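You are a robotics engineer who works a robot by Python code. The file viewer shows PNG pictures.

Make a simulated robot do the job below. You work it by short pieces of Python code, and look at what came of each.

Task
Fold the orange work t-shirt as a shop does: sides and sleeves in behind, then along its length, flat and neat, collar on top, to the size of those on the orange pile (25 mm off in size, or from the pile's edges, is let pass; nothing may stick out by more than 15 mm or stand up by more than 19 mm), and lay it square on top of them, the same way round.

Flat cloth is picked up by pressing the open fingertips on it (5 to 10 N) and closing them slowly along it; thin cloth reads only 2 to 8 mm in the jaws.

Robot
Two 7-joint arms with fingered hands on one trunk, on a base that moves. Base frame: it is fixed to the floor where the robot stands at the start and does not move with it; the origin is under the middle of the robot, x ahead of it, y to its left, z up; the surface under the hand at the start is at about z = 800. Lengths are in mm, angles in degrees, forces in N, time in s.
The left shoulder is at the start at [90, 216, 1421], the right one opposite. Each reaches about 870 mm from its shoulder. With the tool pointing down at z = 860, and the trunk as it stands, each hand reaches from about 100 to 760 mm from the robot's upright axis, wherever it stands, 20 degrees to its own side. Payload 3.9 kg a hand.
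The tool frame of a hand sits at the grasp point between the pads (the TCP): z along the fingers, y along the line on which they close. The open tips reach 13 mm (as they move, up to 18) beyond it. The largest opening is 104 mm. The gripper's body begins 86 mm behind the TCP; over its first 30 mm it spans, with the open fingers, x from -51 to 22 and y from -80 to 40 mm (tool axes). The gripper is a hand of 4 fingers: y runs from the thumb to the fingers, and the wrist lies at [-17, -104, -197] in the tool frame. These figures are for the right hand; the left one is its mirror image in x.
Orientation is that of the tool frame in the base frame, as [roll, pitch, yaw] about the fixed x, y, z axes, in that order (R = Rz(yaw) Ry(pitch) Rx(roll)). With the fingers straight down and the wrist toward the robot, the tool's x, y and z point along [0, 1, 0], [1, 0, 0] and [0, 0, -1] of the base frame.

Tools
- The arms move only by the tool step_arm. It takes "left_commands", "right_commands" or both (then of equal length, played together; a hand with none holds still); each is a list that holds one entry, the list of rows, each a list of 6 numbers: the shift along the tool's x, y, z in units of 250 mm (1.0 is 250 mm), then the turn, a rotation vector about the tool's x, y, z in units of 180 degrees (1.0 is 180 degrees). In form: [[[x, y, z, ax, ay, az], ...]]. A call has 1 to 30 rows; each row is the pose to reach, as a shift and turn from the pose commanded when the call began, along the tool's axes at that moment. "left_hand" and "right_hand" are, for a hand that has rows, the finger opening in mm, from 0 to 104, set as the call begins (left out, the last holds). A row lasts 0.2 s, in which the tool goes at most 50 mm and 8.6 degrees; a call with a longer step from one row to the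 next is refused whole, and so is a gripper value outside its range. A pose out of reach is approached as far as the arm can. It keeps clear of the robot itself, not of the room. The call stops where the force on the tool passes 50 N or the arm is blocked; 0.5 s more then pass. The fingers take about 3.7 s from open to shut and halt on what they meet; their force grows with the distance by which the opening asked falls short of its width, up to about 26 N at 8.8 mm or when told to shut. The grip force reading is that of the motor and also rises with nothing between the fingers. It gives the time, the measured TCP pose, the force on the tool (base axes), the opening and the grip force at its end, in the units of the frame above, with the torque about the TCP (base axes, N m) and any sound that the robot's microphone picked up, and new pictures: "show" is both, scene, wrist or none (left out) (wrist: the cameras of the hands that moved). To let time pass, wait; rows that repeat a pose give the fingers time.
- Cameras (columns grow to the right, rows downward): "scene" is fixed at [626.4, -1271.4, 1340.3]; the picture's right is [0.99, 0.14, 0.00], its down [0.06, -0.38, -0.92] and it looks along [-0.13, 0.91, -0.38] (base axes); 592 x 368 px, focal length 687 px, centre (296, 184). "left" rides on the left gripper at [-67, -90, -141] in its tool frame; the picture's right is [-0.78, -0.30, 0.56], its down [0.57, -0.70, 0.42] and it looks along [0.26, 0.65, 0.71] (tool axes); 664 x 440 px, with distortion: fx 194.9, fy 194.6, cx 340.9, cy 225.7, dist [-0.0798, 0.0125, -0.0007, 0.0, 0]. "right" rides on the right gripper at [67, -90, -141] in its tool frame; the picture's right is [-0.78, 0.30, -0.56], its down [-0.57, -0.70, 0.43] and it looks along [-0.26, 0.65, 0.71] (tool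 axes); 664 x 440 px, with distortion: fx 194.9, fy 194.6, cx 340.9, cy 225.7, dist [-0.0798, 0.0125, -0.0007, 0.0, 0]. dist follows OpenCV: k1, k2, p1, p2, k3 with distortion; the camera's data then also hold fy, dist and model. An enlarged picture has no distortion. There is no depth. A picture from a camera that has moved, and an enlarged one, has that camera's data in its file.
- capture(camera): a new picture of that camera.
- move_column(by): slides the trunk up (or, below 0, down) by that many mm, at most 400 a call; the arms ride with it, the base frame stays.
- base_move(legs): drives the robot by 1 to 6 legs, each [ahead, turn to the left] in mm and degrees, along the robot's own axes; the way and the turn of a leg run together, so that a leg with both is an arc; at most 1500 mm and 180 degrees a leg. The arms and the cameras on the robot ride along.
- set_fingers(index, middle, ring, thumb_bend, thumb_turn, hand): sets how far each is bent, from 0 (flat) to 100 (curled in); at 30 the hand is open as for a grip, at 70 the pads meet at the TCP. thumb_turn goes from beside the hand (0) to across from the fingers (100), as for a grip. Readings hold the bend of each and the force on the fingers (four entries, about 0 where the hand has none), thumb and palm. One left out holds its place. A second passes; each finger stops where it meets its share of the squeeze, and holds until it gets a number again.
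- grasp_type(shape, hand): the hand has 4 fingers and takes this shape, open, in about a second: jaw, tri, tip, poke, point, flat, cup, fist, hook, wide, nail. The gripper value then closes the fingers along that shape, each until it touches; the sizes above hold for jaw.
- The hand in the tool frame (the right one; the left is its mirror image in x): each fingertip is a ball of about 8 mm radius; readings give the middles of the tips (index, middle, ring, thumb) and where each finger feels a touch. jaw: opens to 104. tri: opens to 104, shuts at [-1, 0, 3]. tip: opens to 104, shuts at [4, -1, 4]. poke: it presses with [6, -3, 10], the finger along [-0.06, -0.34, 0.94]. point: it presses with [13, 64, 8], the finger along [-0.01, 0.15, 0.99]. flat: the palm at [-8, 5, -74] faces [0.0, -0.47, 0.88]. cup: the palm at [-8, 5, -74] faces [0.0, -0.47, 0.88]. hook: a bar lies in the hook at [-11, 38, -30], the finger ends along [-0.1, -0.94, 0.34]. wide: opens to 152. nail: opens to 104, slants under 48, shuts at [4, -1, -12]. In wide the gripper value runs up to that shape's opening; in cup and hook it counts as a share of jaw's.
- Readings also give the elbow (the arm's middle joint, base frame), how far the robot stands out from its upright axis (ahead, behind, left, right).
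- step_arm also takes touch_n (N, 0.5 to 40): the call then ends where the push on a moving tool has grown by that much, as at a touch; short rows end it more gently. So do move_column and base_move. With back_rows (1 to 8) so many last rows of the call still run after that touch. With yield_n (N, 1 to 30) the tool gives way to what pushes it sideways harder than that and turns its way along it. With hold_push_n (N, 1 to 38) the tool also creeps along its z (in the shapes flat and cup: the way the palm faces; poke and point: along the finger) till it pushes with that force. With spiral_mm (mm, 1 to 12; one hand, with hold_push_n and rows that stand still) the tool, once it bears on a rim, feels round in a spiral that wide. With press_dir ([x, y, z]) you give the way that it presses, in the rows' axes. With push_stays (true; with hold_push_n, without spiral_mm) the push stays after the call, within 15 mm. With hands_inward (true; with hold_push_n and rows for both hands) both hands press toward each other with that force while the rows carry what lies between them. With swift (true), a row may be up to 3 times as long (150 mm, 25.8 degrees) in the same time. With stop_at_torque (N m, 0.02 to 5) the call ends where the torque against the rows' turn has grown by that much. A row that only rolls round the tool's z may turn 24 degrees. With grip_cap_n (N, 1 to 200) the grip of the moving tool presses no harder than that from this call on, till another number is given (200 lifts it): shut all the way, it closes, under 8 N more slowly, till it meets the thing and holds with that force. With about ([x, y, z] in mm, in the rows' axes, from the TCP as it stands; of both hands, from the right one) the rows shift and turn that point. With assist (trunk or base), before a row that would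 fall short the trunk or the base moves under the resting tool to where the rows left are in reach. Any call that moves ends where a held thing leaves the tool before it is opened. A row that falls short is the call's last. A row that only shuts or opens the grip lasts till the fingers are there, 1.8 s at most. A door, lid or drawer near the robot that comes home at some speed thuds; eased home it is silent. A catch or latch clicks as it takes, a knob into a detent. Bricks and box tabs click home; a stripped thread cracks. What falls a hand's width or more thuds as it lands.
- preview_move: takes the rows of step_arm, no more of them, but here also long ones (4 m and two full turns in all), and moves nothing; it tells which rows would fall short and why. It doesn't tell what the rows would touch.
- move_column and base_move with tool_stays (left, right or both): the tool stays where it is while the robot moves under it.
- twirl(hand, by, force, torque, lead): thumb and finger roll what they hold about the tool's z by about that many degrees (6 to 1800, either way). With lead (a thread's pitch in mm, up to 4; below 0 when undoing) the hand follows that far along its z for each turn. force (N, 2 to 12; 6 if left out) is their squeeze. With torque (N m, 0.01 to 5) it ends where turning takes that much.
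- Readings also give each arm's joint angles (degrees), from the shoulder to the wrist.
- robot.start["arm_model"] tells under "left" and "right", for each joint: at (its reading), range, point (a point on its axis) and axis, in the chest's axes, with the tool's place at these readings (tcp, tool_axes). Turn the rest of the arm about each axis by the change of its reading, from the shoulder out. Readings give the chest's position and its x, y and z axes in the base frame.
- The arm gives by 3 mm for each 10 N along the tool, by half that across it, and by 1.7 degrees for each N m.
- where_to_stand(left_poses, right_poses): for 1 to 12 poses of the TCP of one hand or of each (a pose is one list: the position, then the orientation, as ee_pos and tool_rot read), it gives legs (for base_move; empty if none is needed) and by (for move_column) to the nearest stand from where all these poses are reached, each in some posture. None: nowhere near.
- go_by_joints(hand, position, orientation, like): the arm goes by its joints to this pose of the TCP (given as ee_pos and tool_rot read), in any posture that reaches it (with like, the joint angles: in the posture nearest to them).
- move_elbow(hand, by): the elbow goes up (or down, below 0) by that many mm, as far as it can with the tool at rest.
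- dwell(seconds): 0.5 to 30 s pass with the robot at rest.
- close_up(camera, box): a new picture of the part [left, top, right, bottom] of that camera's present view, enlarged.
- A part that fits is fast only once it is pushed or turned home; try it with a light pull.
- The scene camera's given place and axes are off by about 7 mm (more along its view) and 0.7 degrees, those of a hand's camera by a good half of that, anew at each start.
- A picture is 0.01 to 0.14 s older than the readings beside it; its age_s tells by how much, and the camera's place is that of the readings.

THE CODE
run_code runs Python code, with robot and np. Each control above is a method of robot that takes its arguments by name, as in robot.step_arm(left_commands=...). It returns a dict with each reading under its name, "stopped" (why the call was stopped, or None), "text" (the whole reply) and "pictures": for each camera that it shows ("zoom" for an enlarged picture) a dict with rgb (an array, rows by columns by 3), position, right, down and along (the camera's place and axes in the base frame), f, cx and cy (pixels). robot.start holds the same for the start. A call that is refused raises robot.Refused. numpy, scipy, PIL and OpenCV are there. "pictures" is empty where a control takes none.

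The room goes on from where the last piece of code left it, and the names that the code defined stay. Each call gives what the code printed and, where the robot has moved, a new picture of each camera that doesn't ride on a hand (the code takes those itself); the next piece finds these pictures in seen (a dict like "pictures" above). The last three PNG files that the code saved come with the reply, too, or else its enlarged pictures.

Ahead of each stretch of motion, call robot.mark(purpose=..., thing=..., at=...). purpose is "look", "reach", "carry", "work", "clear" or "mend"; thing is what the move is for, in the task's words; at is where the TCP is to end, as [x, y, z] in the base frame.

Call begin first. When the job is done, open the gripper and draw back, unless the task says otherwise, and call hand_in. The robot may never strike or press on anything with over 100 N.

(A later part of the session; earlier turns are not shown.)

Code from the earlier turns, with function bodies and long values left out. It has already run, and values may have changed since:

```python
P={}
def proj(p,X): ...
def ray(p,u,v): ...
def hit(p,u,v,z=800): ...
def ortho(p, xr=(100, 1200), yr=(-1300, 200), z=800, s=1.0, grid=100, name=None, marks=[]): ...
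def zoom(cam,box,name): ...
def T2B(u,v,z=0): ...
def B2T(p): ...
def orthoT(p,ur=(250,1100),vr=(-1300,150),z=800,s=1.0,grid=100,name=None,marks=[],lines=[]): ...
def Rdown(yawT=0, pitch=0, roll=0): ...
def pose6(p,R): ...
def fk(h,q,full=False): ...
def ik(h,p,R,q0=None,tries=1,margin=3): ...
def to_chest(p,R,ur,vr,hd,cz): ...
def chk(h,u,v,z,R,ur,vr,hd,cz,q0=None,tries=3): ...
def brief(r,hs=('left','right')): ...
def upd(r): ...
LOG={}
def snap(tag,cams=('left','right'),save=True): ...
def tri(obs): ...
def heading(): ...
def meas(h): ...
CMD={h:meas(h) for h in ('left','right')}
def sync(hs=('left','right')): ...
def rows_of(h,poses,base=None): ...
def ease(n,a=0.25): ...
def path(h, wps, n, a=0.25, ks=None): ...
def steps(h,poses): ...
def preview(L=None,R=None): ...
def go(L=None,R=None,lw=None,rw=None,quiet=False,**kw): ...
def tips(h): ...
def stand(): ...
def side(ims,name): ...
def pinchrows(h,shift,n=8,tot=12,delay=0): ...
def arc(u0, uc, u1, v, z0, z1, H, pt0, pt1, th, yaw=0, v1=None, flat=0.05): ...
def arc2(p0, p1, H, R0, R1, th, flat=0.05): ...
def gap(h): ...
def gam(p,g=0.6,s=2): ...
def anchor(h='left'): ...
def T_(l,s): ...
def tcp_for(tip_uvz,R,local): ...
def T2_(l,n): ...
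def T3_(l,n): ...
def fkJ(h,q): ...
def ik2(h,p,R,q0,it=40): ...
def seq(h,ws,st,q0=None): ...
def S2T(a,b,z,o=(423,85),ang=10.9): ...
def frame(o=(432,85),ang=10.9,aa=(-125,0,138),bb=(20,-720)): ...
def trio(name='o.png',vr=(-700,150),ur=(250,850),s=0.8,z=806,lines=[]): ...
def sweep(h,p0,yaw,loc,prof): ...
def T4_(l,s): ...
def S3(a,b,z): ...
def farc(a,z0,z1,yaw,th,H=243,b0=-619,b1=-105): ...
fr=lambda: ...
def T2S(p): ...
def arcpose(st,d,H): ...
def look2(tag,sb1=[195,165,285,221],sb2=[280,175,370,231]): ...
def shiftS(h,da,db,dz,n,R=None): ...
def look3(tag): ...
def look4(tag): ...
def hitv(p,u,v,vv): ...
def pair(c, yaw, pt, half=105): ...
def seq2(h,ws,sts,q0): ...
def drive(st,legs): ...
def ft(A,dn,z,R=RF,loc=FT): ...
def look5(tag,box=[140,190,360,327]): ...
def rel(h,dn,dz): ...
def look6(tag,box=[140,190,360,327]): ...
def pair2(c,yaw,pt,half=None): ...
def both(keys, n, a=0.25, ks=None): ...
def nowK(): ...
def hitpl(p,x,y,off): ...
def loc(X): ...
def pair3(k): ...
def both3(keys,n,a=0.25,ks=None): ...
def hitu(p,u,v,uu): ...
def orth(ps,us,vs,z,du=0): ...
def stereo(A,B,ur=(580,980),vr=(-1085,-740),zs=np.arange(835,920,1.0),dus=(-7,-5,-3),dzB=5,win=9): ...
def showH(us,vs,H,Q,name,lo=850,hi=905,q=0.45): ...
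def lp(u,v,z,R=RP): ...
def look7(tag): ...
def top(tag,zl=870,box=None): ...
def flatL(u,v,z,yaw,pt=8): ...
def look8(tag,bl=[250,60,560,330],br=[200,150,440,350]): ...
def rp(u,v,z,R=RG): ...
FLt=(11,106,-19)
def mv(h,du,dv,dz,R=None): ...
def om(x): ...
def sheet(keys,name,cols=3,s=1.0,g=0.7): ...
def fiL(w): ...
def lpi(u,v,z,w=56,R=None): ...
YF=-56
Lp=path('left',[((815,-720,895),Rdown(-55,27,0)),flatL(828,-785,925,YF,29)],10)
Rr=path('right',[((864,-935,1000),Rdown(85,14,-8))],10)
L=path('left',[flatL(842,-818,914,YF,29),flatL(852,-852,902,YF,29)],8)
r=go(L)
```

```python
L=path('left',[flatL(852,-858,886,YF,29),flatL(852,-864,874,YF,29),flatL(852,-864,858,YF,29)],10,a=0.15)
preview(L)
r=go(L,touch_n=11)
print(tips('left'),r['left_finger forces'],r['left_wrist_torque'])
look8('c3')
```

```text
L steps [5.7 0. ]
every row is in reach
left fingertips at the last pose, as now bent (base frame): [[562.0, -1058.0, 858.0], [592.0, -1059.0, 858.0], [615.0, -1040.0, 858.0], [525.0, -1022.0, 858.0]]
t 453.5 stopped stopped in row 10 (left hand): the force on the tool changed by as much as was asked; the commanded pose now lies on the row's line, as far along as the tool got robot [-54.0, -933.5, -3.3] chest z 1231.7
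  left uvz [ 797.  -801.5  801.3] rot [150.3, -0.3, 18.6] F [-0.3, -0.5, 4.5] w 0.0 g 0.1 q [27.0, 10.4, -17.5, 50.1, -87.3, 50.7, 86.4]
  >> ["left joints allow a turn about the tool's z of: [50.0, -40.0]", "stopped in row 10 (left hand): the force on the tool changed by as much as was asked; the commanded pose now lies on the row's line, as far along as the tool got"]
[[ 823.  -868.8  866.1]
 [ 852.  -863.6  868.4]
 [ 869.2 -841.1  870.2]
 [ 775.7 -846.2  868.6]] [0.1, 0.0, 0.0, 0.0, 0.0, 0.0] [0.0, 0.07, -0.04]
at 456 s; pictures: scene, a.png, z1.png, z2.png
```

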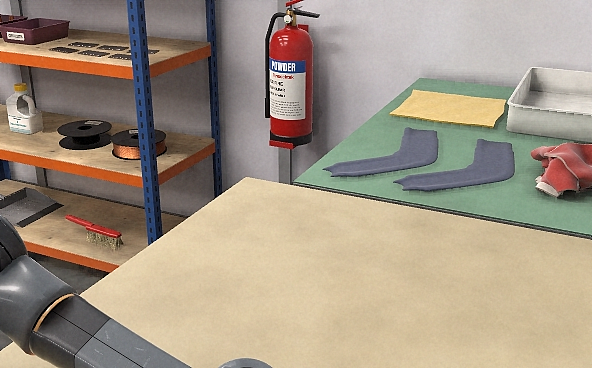

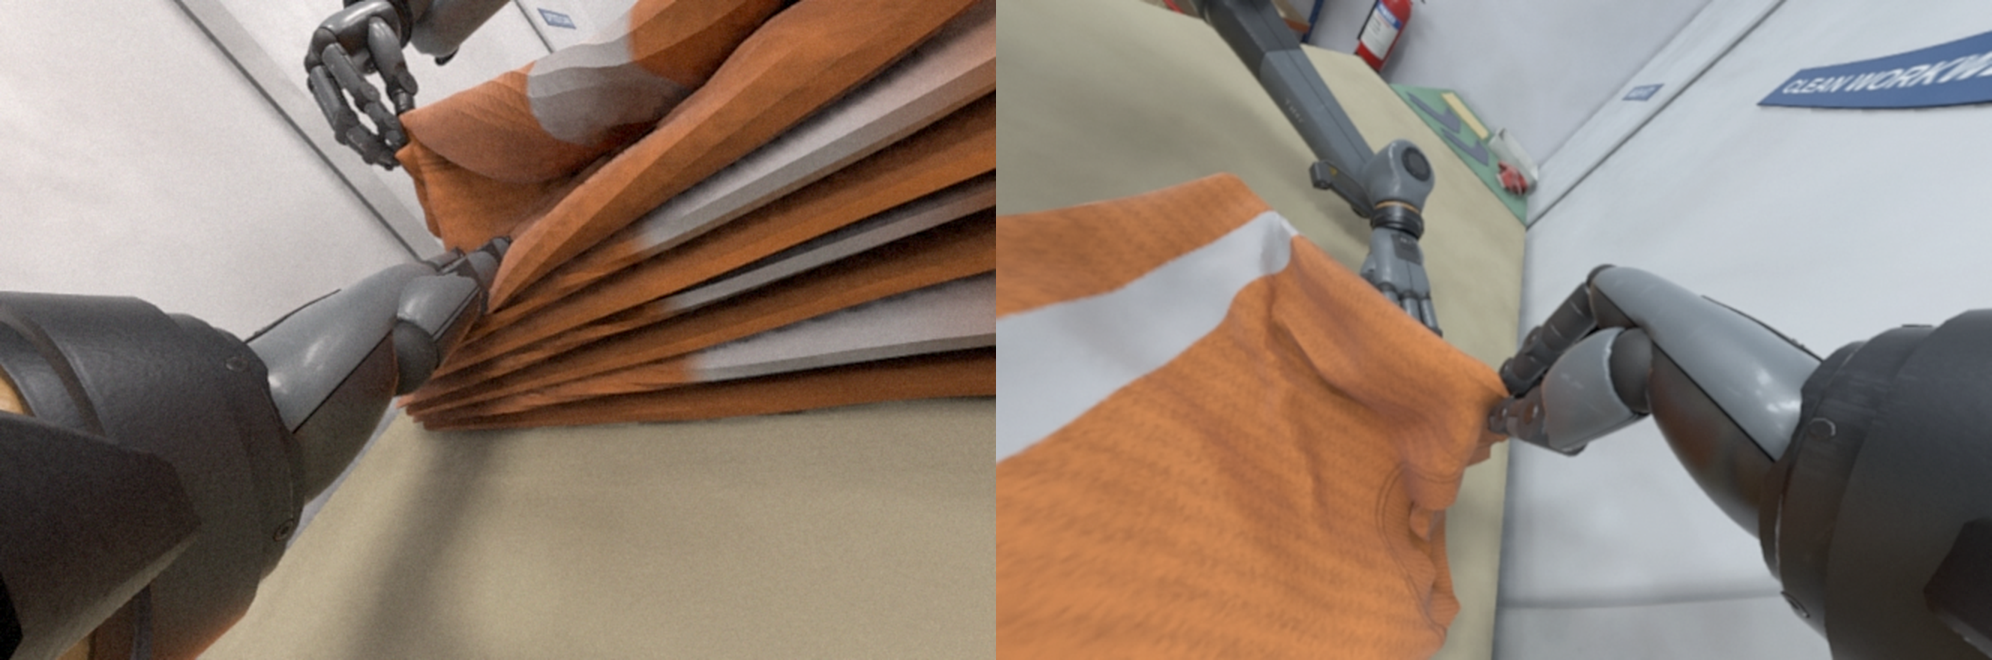

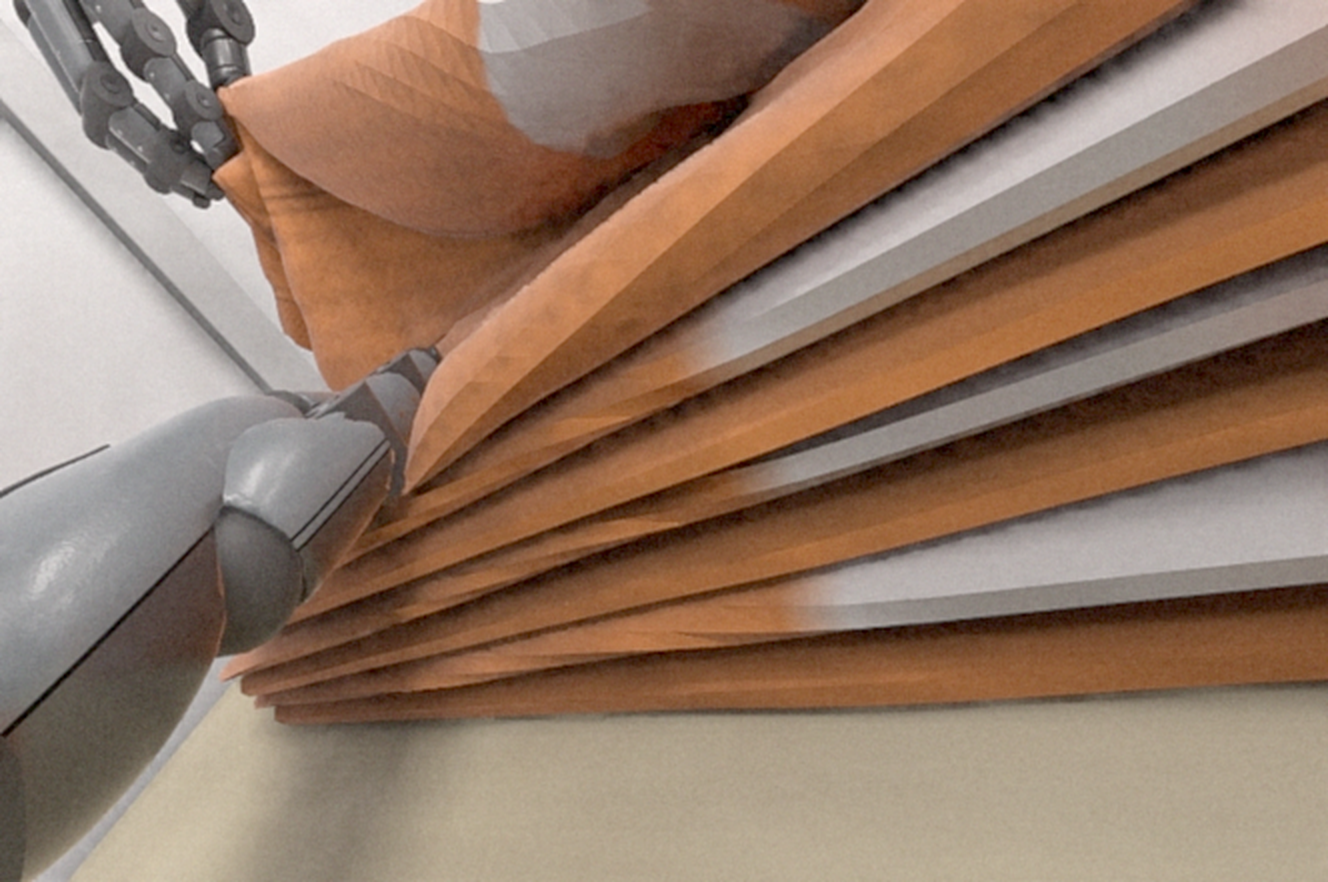

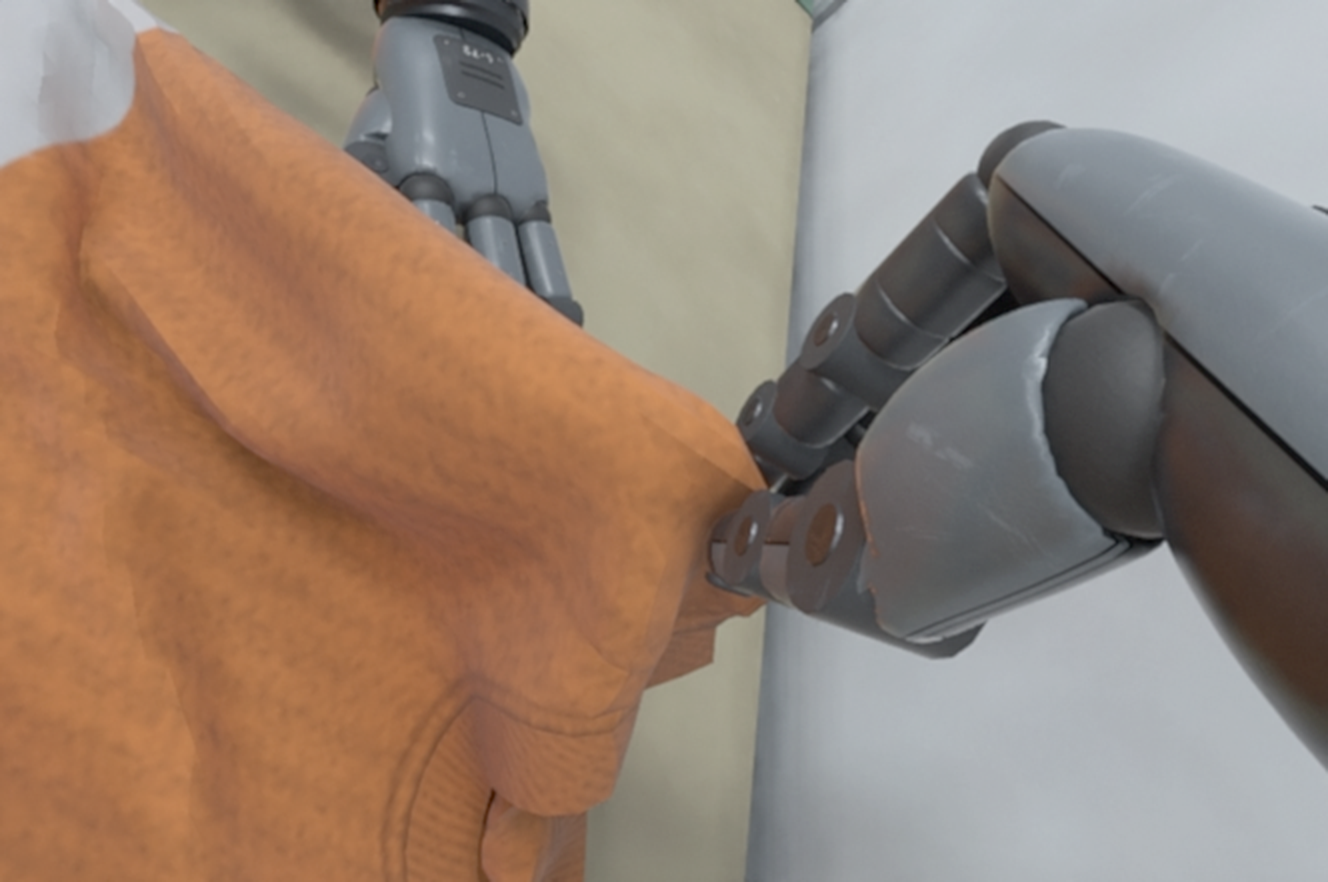

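```python
p,R=CMD['left']
r=go([(p,R)]*6,hold_push_n=12)
print(tips('left'),r['left_finger forces'],r['left_wrist_torque'])
L=path('left',[flatL(852,-864,900,YF,29),flatL(846,-835,912,YF,29),flatL(835,-775,935,YF,24)],10)
preview(L)
r=go(L)
look8('c4')
```

```text
t 457.2 stopped None robot [-54.0, -933.5, -3.3] chest z 1231.6
  left uvz [ 796.7 -801.7  799.7] rot [150.4, 0.1, 18.6] F [-0.3, -0.9, 12.0] w 96.0 g 0.2 q [27.3, 10.3, -17.6, 49.3, -87.1, 50.7, 86.3]
  >> ["left joints allow a turn about the tool's z of: [40.0, -40.0]"]
[[ 822.2 -869.1  867.2]
 [ 852.5 -863.8  869.3]
 [ 869.6 -840.7  868.3]
 [ 776.9 -845.4  868.2]] [0.0, 0.0, 0.0, 0.0, 0.0, 0.0] [-0.05, 0.31, -0.02]
L steps [20.9  1.3]
every row is in reach
left fingertips at the last pose, as now bent (base frame): [[568.0, -967.0, 929.0], [599.0, -969.0, 929.0], [622.0, -951.0, 929.0], [531.0, -932.0, 933.0]]
t 460.0 stopped None robot [-54.0, -933.5, -3.3] chest z 1231.9
  left uvz [ 775.6 -707.7  867.7] rot [156.5, -0.5, 18.7] F [0.3, -0.5, -0.1] w 96.0 g 0.1 q [25.5, 26.4, -17.8, 66.1, -89.2, 58.3, 102.7]
  >> ["left joints allow a turn about the tool's z of: [360.0, -60.0]"]
at 460 s; pictures: scene, a.png, z1.png, z2.png
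```

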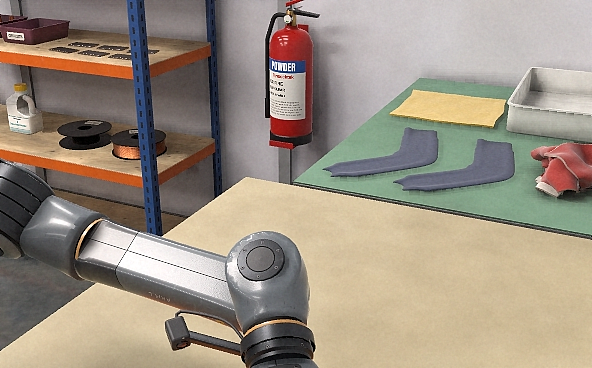

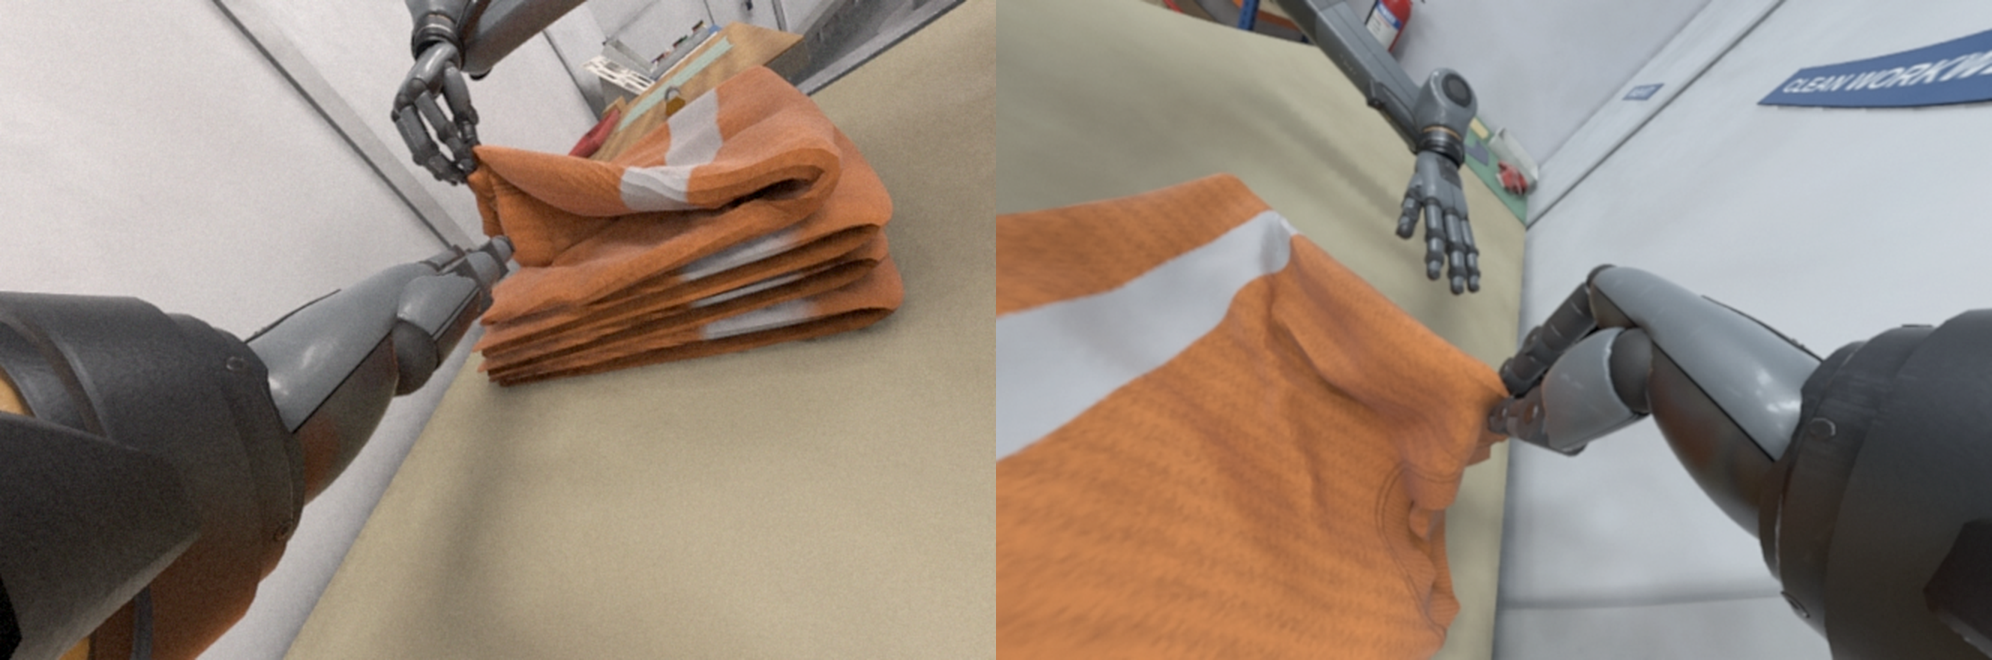

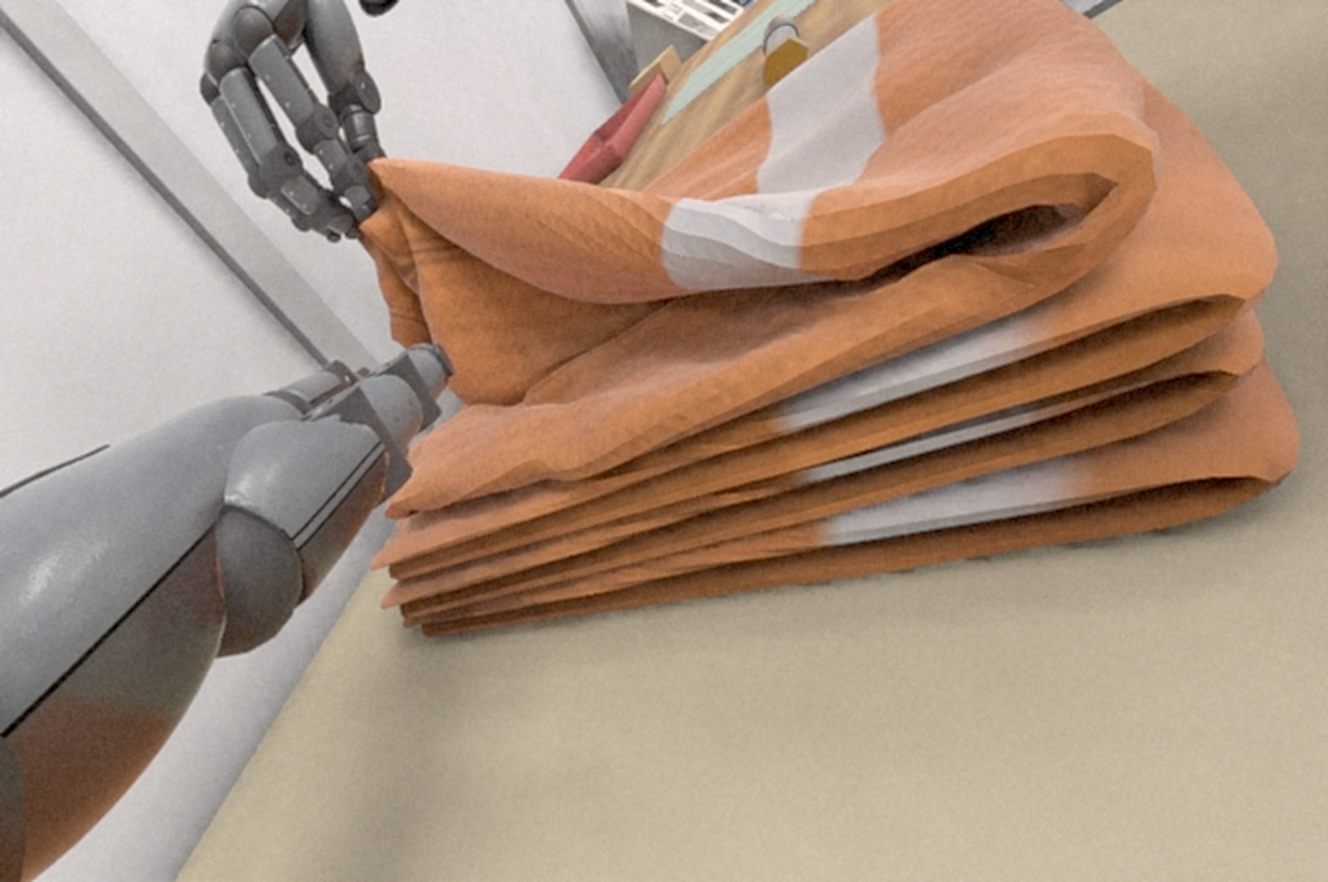

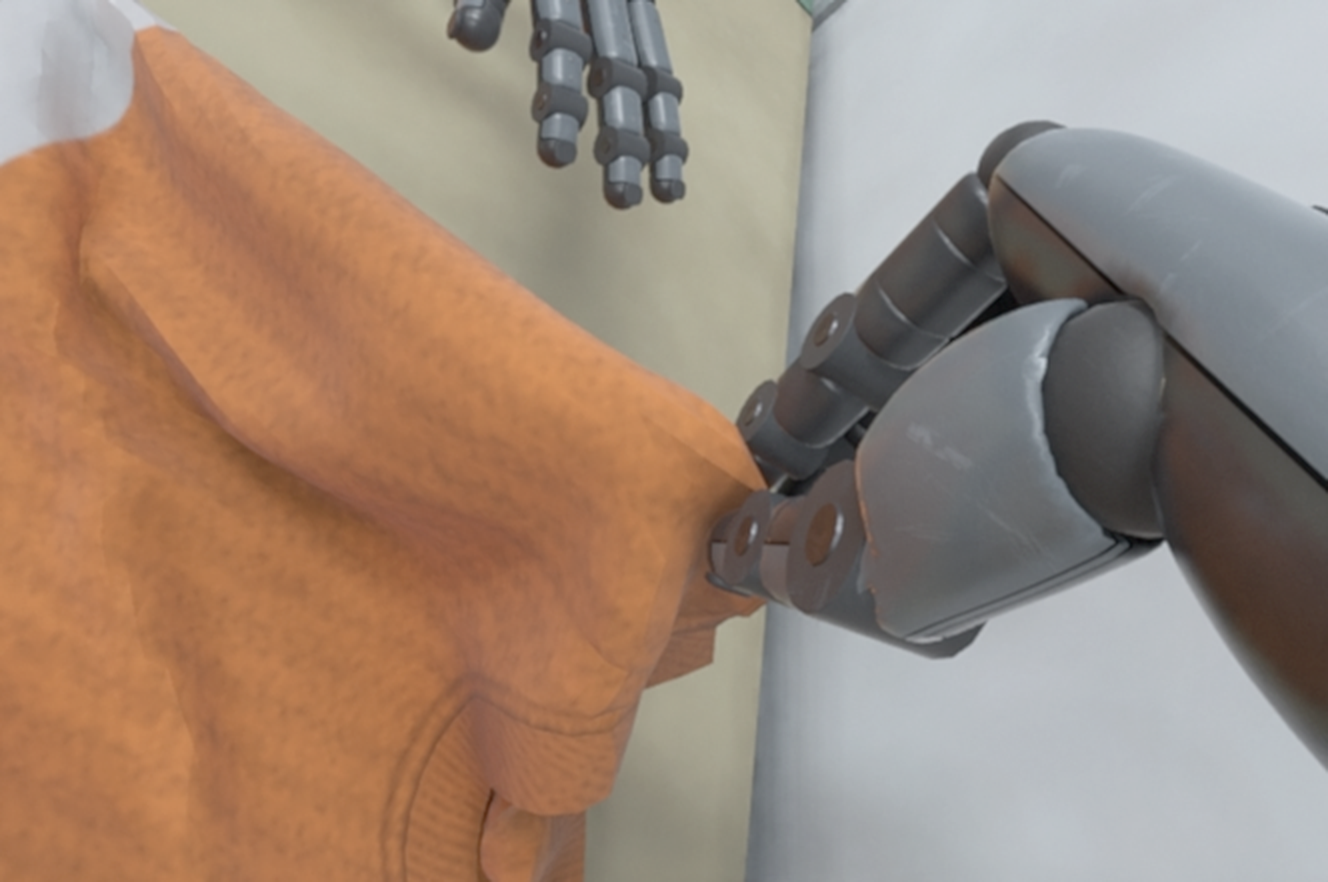

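```python
p=LOG['c4_l']
print(B2T(p['position']).round())
for xy in [(388,508),(440,500),(500,478),(545,472),(580,478),(700,425),(850,360),(1000,308),(1060,285)]:
    print(xy,[B2T(hit(p,xy[0]/2,xy[1]/2,z)).round()[:2] for z in (858,863,868)])
print('pile')
for xy in [(372,567),(560,500),(780,430),(1050,335),(1240,295),(1275,270)]:
    print(xy,[B2T(hit(p,xy[0]/2,xy[1]/2,z)).round()[:2] for z in (850,855)])
z=zoom('left',[300,150,450,250],'z1.png'); LOG['c4_z']=z; gam(z,0.6,2).save('z1.png')
z=zoom('left',[450,40,620,200],'z2.png'); LOG['c4_z2']=z; gam(z,0.7,2).save('z2.png')
```

```text
[ 640. -630.  960.]
(388, 508) [array([ 913., -836.]), array([ 899., -826.]), array([ 886., -815.])]
(440, 500) [array([ 853., -820.]), array([ 843., -810.]), array([ 832., -801.])]
(500, 478) [array([ 808., -818.]), array([ 800., -808.]), array([ 792., -799.])]
(545, 472) [array([ 778., -808.]), array([ 771., -799.]), array([ 764., -790.])]
(580, 478) [array([ 755., -793.]), array([ 750., -785.]), array([ 744., -777.])]
(700, 425) [array([ 709., -800.]), array([ 706., -792.]), array([ 703., -783.])]
(850, 360) [array([ 667., -805.]), array([ 666., -797.]), array([ 664., -788.])]
(1000, 308) [array([ 636., -803.]), array([ 636., -795.]), array([ 636., -786.])]
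(1060, 285) [array([ 626., -804.]), array([ 627., -795.]), array([ 627., -786.])]
pile
(372, 567) [array([ 902., -790.]), array([ 890., -783.])]
(560, 500) [array([ 771., -795.]), array([ 765., -788.])]
(780, 430) [array([ 688., -794.]), array([ 685., -787.])]
(1050, 335) [array([ 630., -797.]), array([ 630., -789.])]
(1240, 295) [array([ 605., -789.]), array([ 607., -782.])]
(1275, 270) [array([ 600., -794.]), array([ 602., -786.])]
at 460 s; pictures: z1.png, z2.png
```

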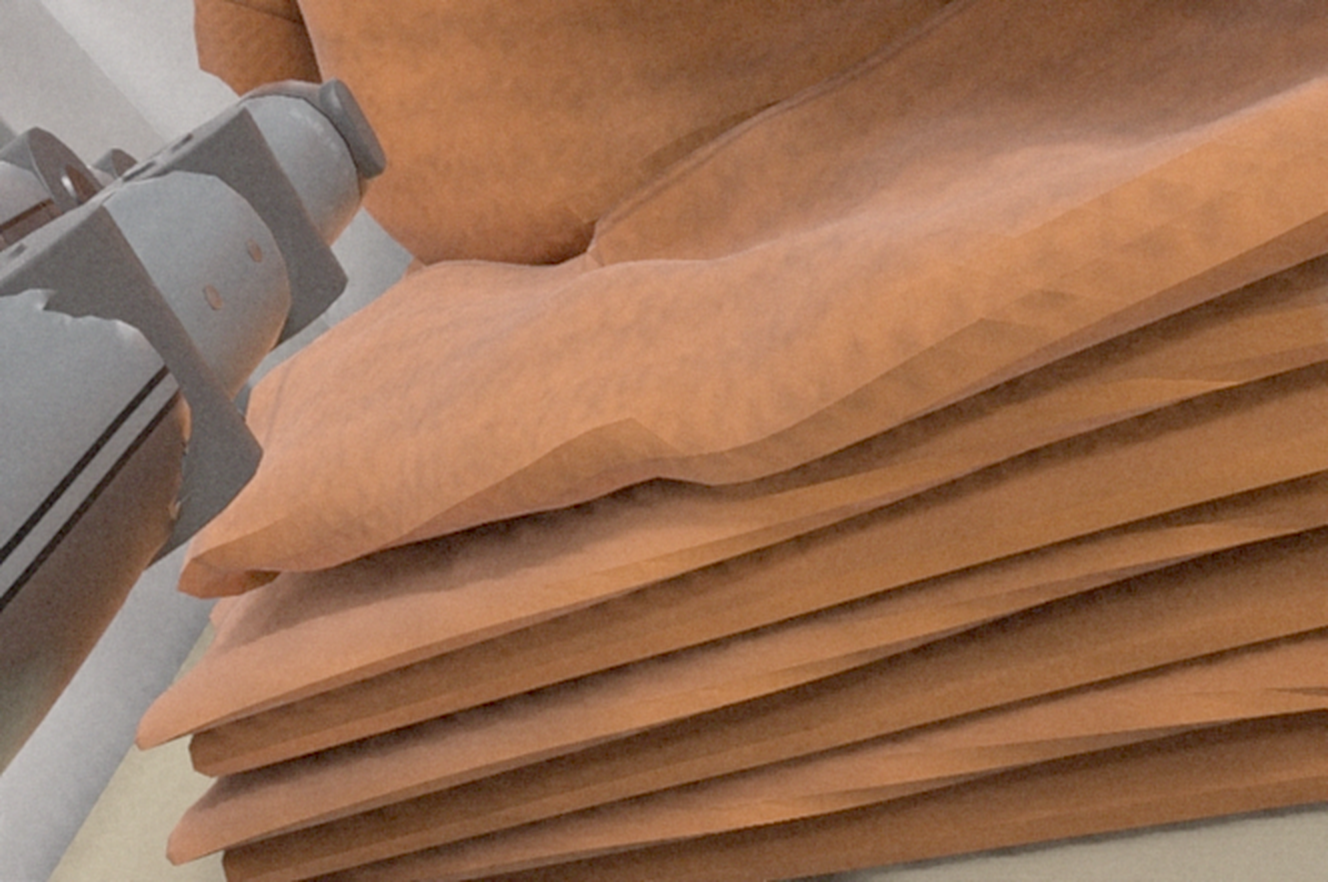

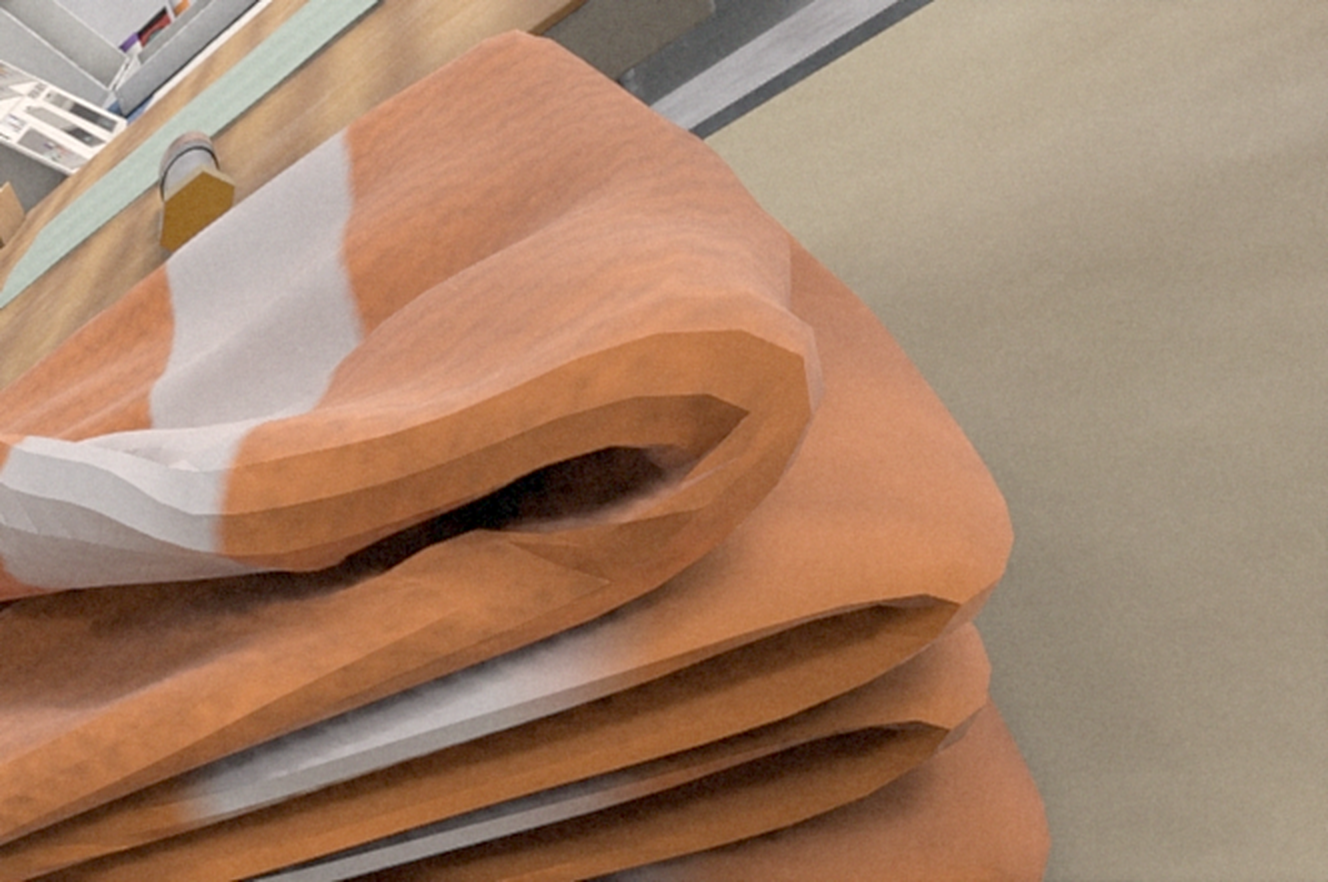

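```python
robot.mark(purpose='mend',thing='orange work t-shirt: lay the top half back square',at=list(map(float,T2B(912,-811,880))))
L=path('left',[((765,-690,920),Rdown(-46,18)),((745,-680,985),Rdown(-35,10))],14)
R=path('right',[((876,-885,992),Rdown(85,4,-10)),((894,-842,962),Rdown(85,-6,-12))],14)
preview(L,R)
p,Rm=L[-1]; print(B2T(p+Rm@np.array([-67,-90,-141.])).round(), B2T(p+Rm@np.array(FLt)).round())
```

```text
L steps [12.1  2.4]
R steps [10.7  1.9]
every row is in reach
left fingertips at the last pose, as now bent (base frame): [[582.0, -933.0, 1026.0], [611.0, -924.0, 1023.0], [626.0, -899.0, 1026.0], [536.0, -916.0, 1040.0]]
right fingertips at the last pose, as now bent (base frame): [[633.0, -1045.0, 957.0], [650.0, -1051.0, 959.0], [665.0, -1058.0, 967.0], [635.0, -1062.0, 960.0]]
[ 614. -670. 1108.] [ 834. -729. 1022.]
at 460 s; pictures: scene
```

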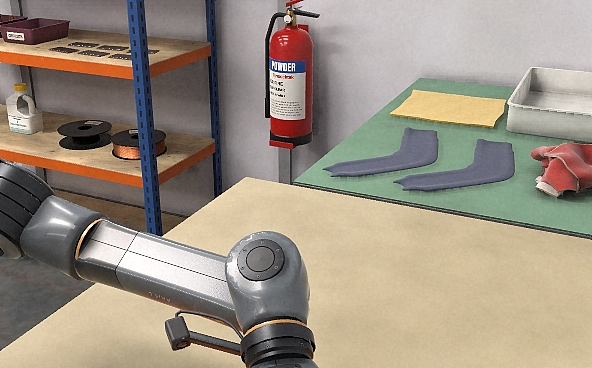

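```python
L=path('left',[((762,-685,920),Rdown(-46,18)),((738,-668,985),Rdown(-35,10))],14)
r=go(L,R)
print(gap('right'))
look8('c5',bl=[330,90,600,330])
box=[[(600,-785),(917,-799),(906,-1072),(589,-1058),(600,-785)]]
orthoT(P['left'],ur=(540,1020),vr=(-1130,-730),z=875,s=2.2,grid=25,lines=box,name='z2.png')
```

```text
t 463.1 stopped None robot [-54.0, -933.5, -3.3] chest z 1231.8
  left uvz [ 738.  -667.4  984.7] rot [170.1, 0.2, 39.5] F [0.2, -0.3, 0.1] w 96.0 g 0.1 q [26.5, 44.6, -16.1, 96.0, -110.2, 63.5, 156.0]
  right uvz [ 894.1 -842.2  962.5] rot [-173.5, 12.0, 160.8] F [-0.6, 0.3, 0.1] w 0.0 g 16.1 q [57.1, 25.5, -26.5, 51.6, -116.4, 72.0, 119.0]
  >> ["left joints allow a turn about the tool's z of: [340.0, -10.0]", "right joints allow a turn about the tool's z of: [50.0, -30.0]"]
[17.8, 19.7, 32.0]
at 463 s; pictures: scene, a.png, z1.png, z2.png
```

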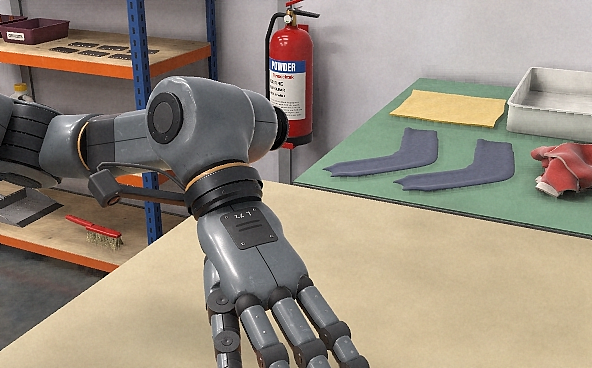

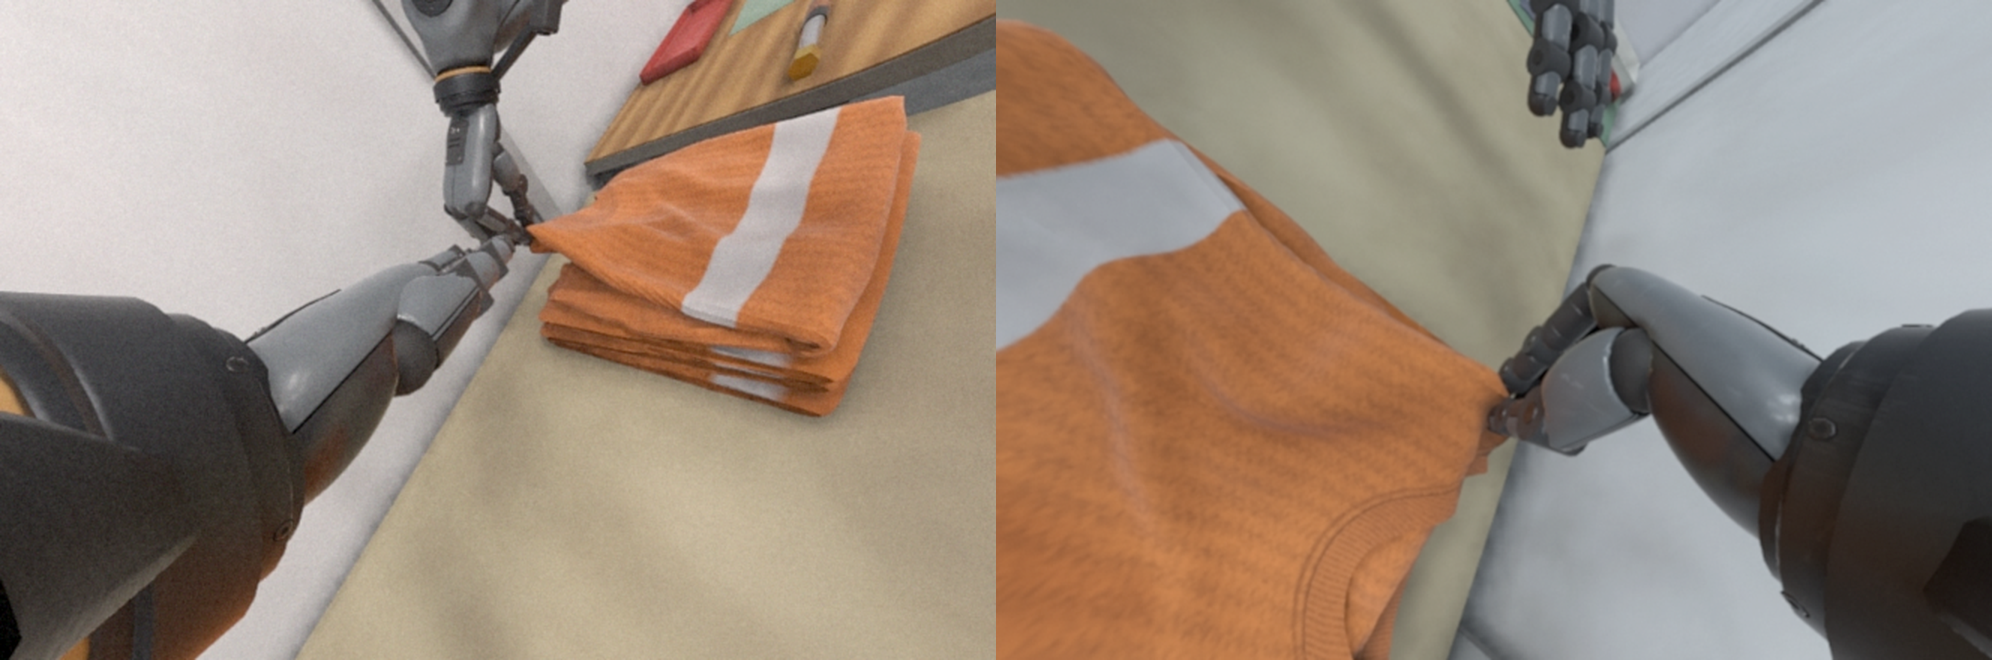

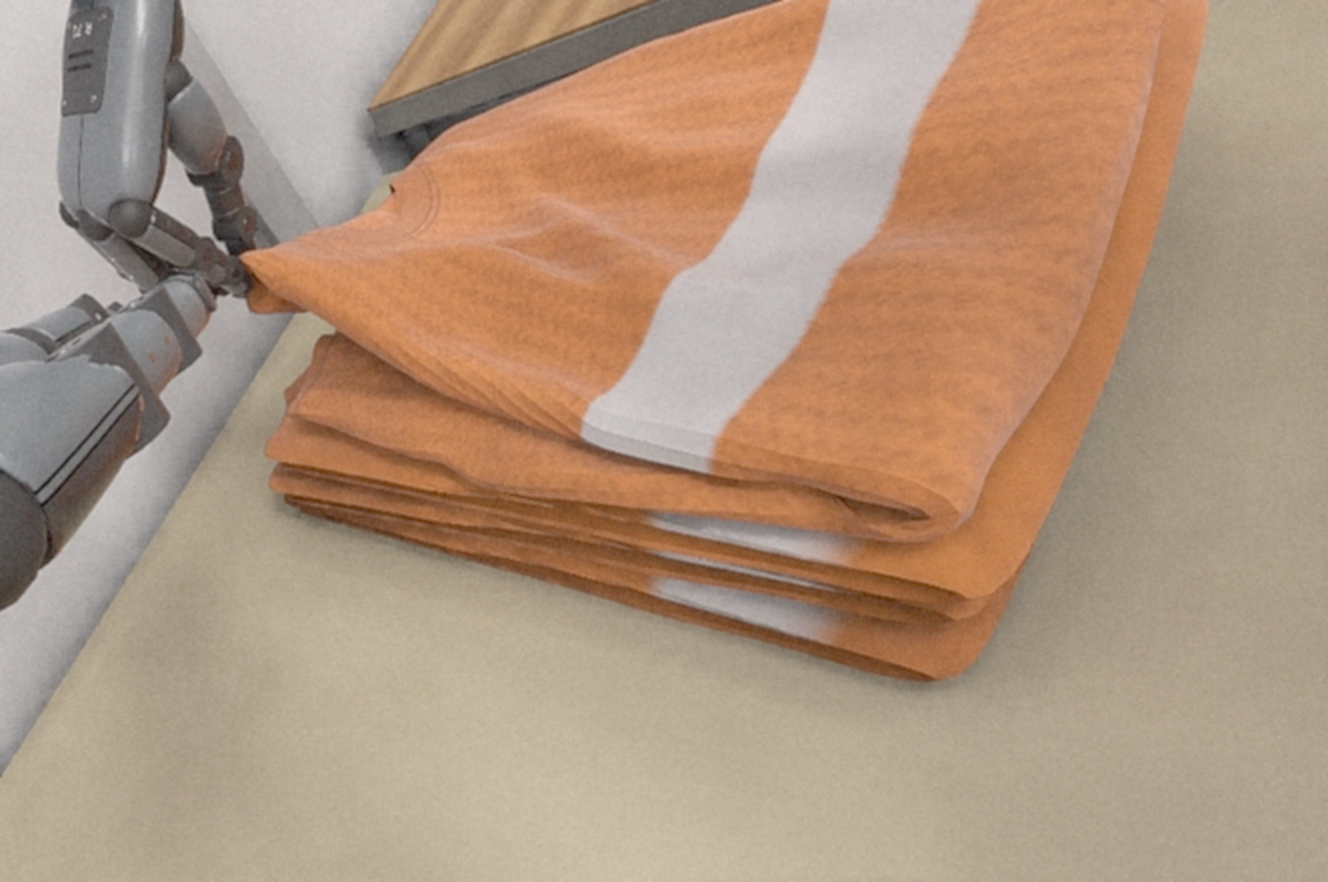

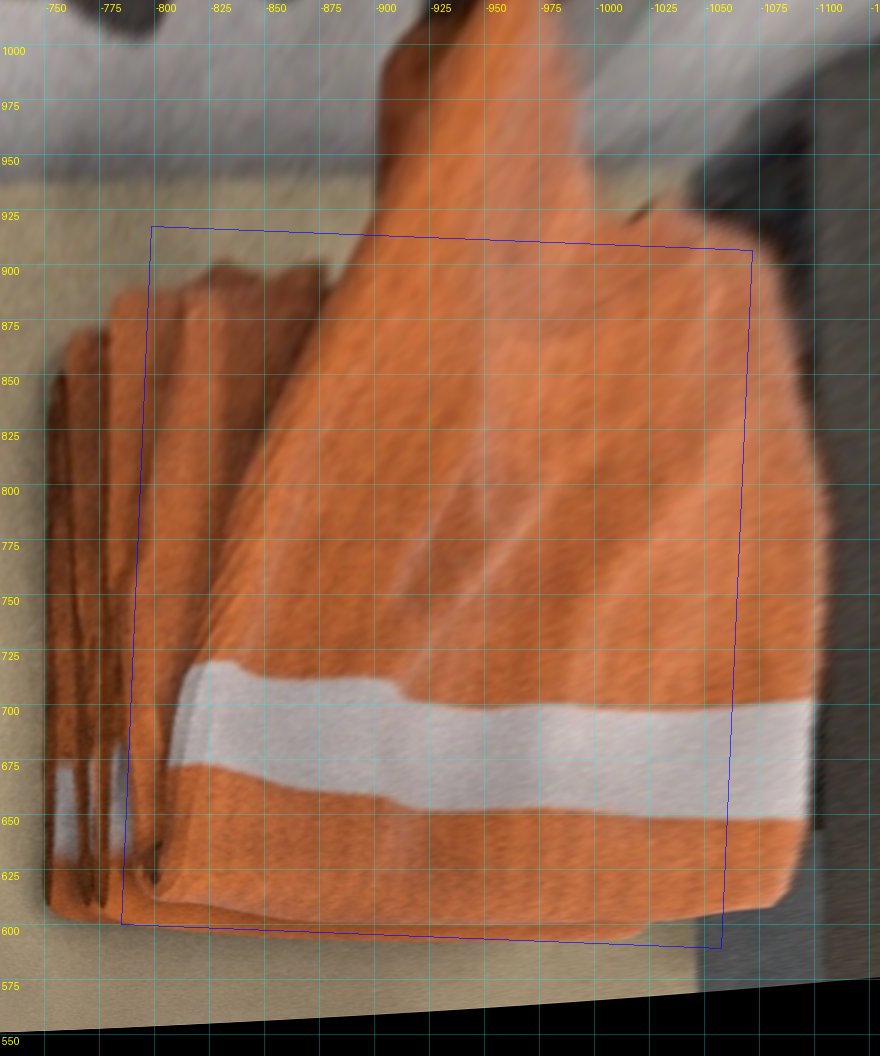

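```python
R=path('right',[((901,-815,938),Rdown(85,-10,-13))],8)
preview(None,R)
r=go(None,R)
print(gap('right'))
look8('c6',bl=[330,60,630,300])
side([orthoT(LOG['c5_left'],ur=(540,1020),vr=(-1130,-730),z=883,s=2.2,grid=25,lines=box),orthoT(P['left'],ur=(540,1020),vr=(-1130,-730),z=883,s=2.2,grid=25,lines=box)],'z2.png')
```

```text
R steps [6.1 0.7]
every row is in reach
right fingertips at the last pose, as now bent (base frame): [[647.0, -1021.0, 932.0], [664.0, -1027.0, 935.0], [679.0, -1033.0, 944.0], [649.0, -1038.0, 937.0]]
t 465.3 stopped None robot [-54.0, -933.5, -3.3] chest z 1231.8
  right uvz [ 900.7 -815.2  938. ] rot [-169.3, 12.8, 161.6] F [-0.8, 0.5, 0.1] w 0.0 g 16.4 q [62.0, 20.0, -29.7, 41.6, -119.9, 68.9, 118.2]
  >> ["right joints allow a turn about the tool's z of: [40.0, -20.0]"]
[17.8, 19.7, 32.0]
at 465 s; pictures: scene, a.png, z1.png, z2.png
```

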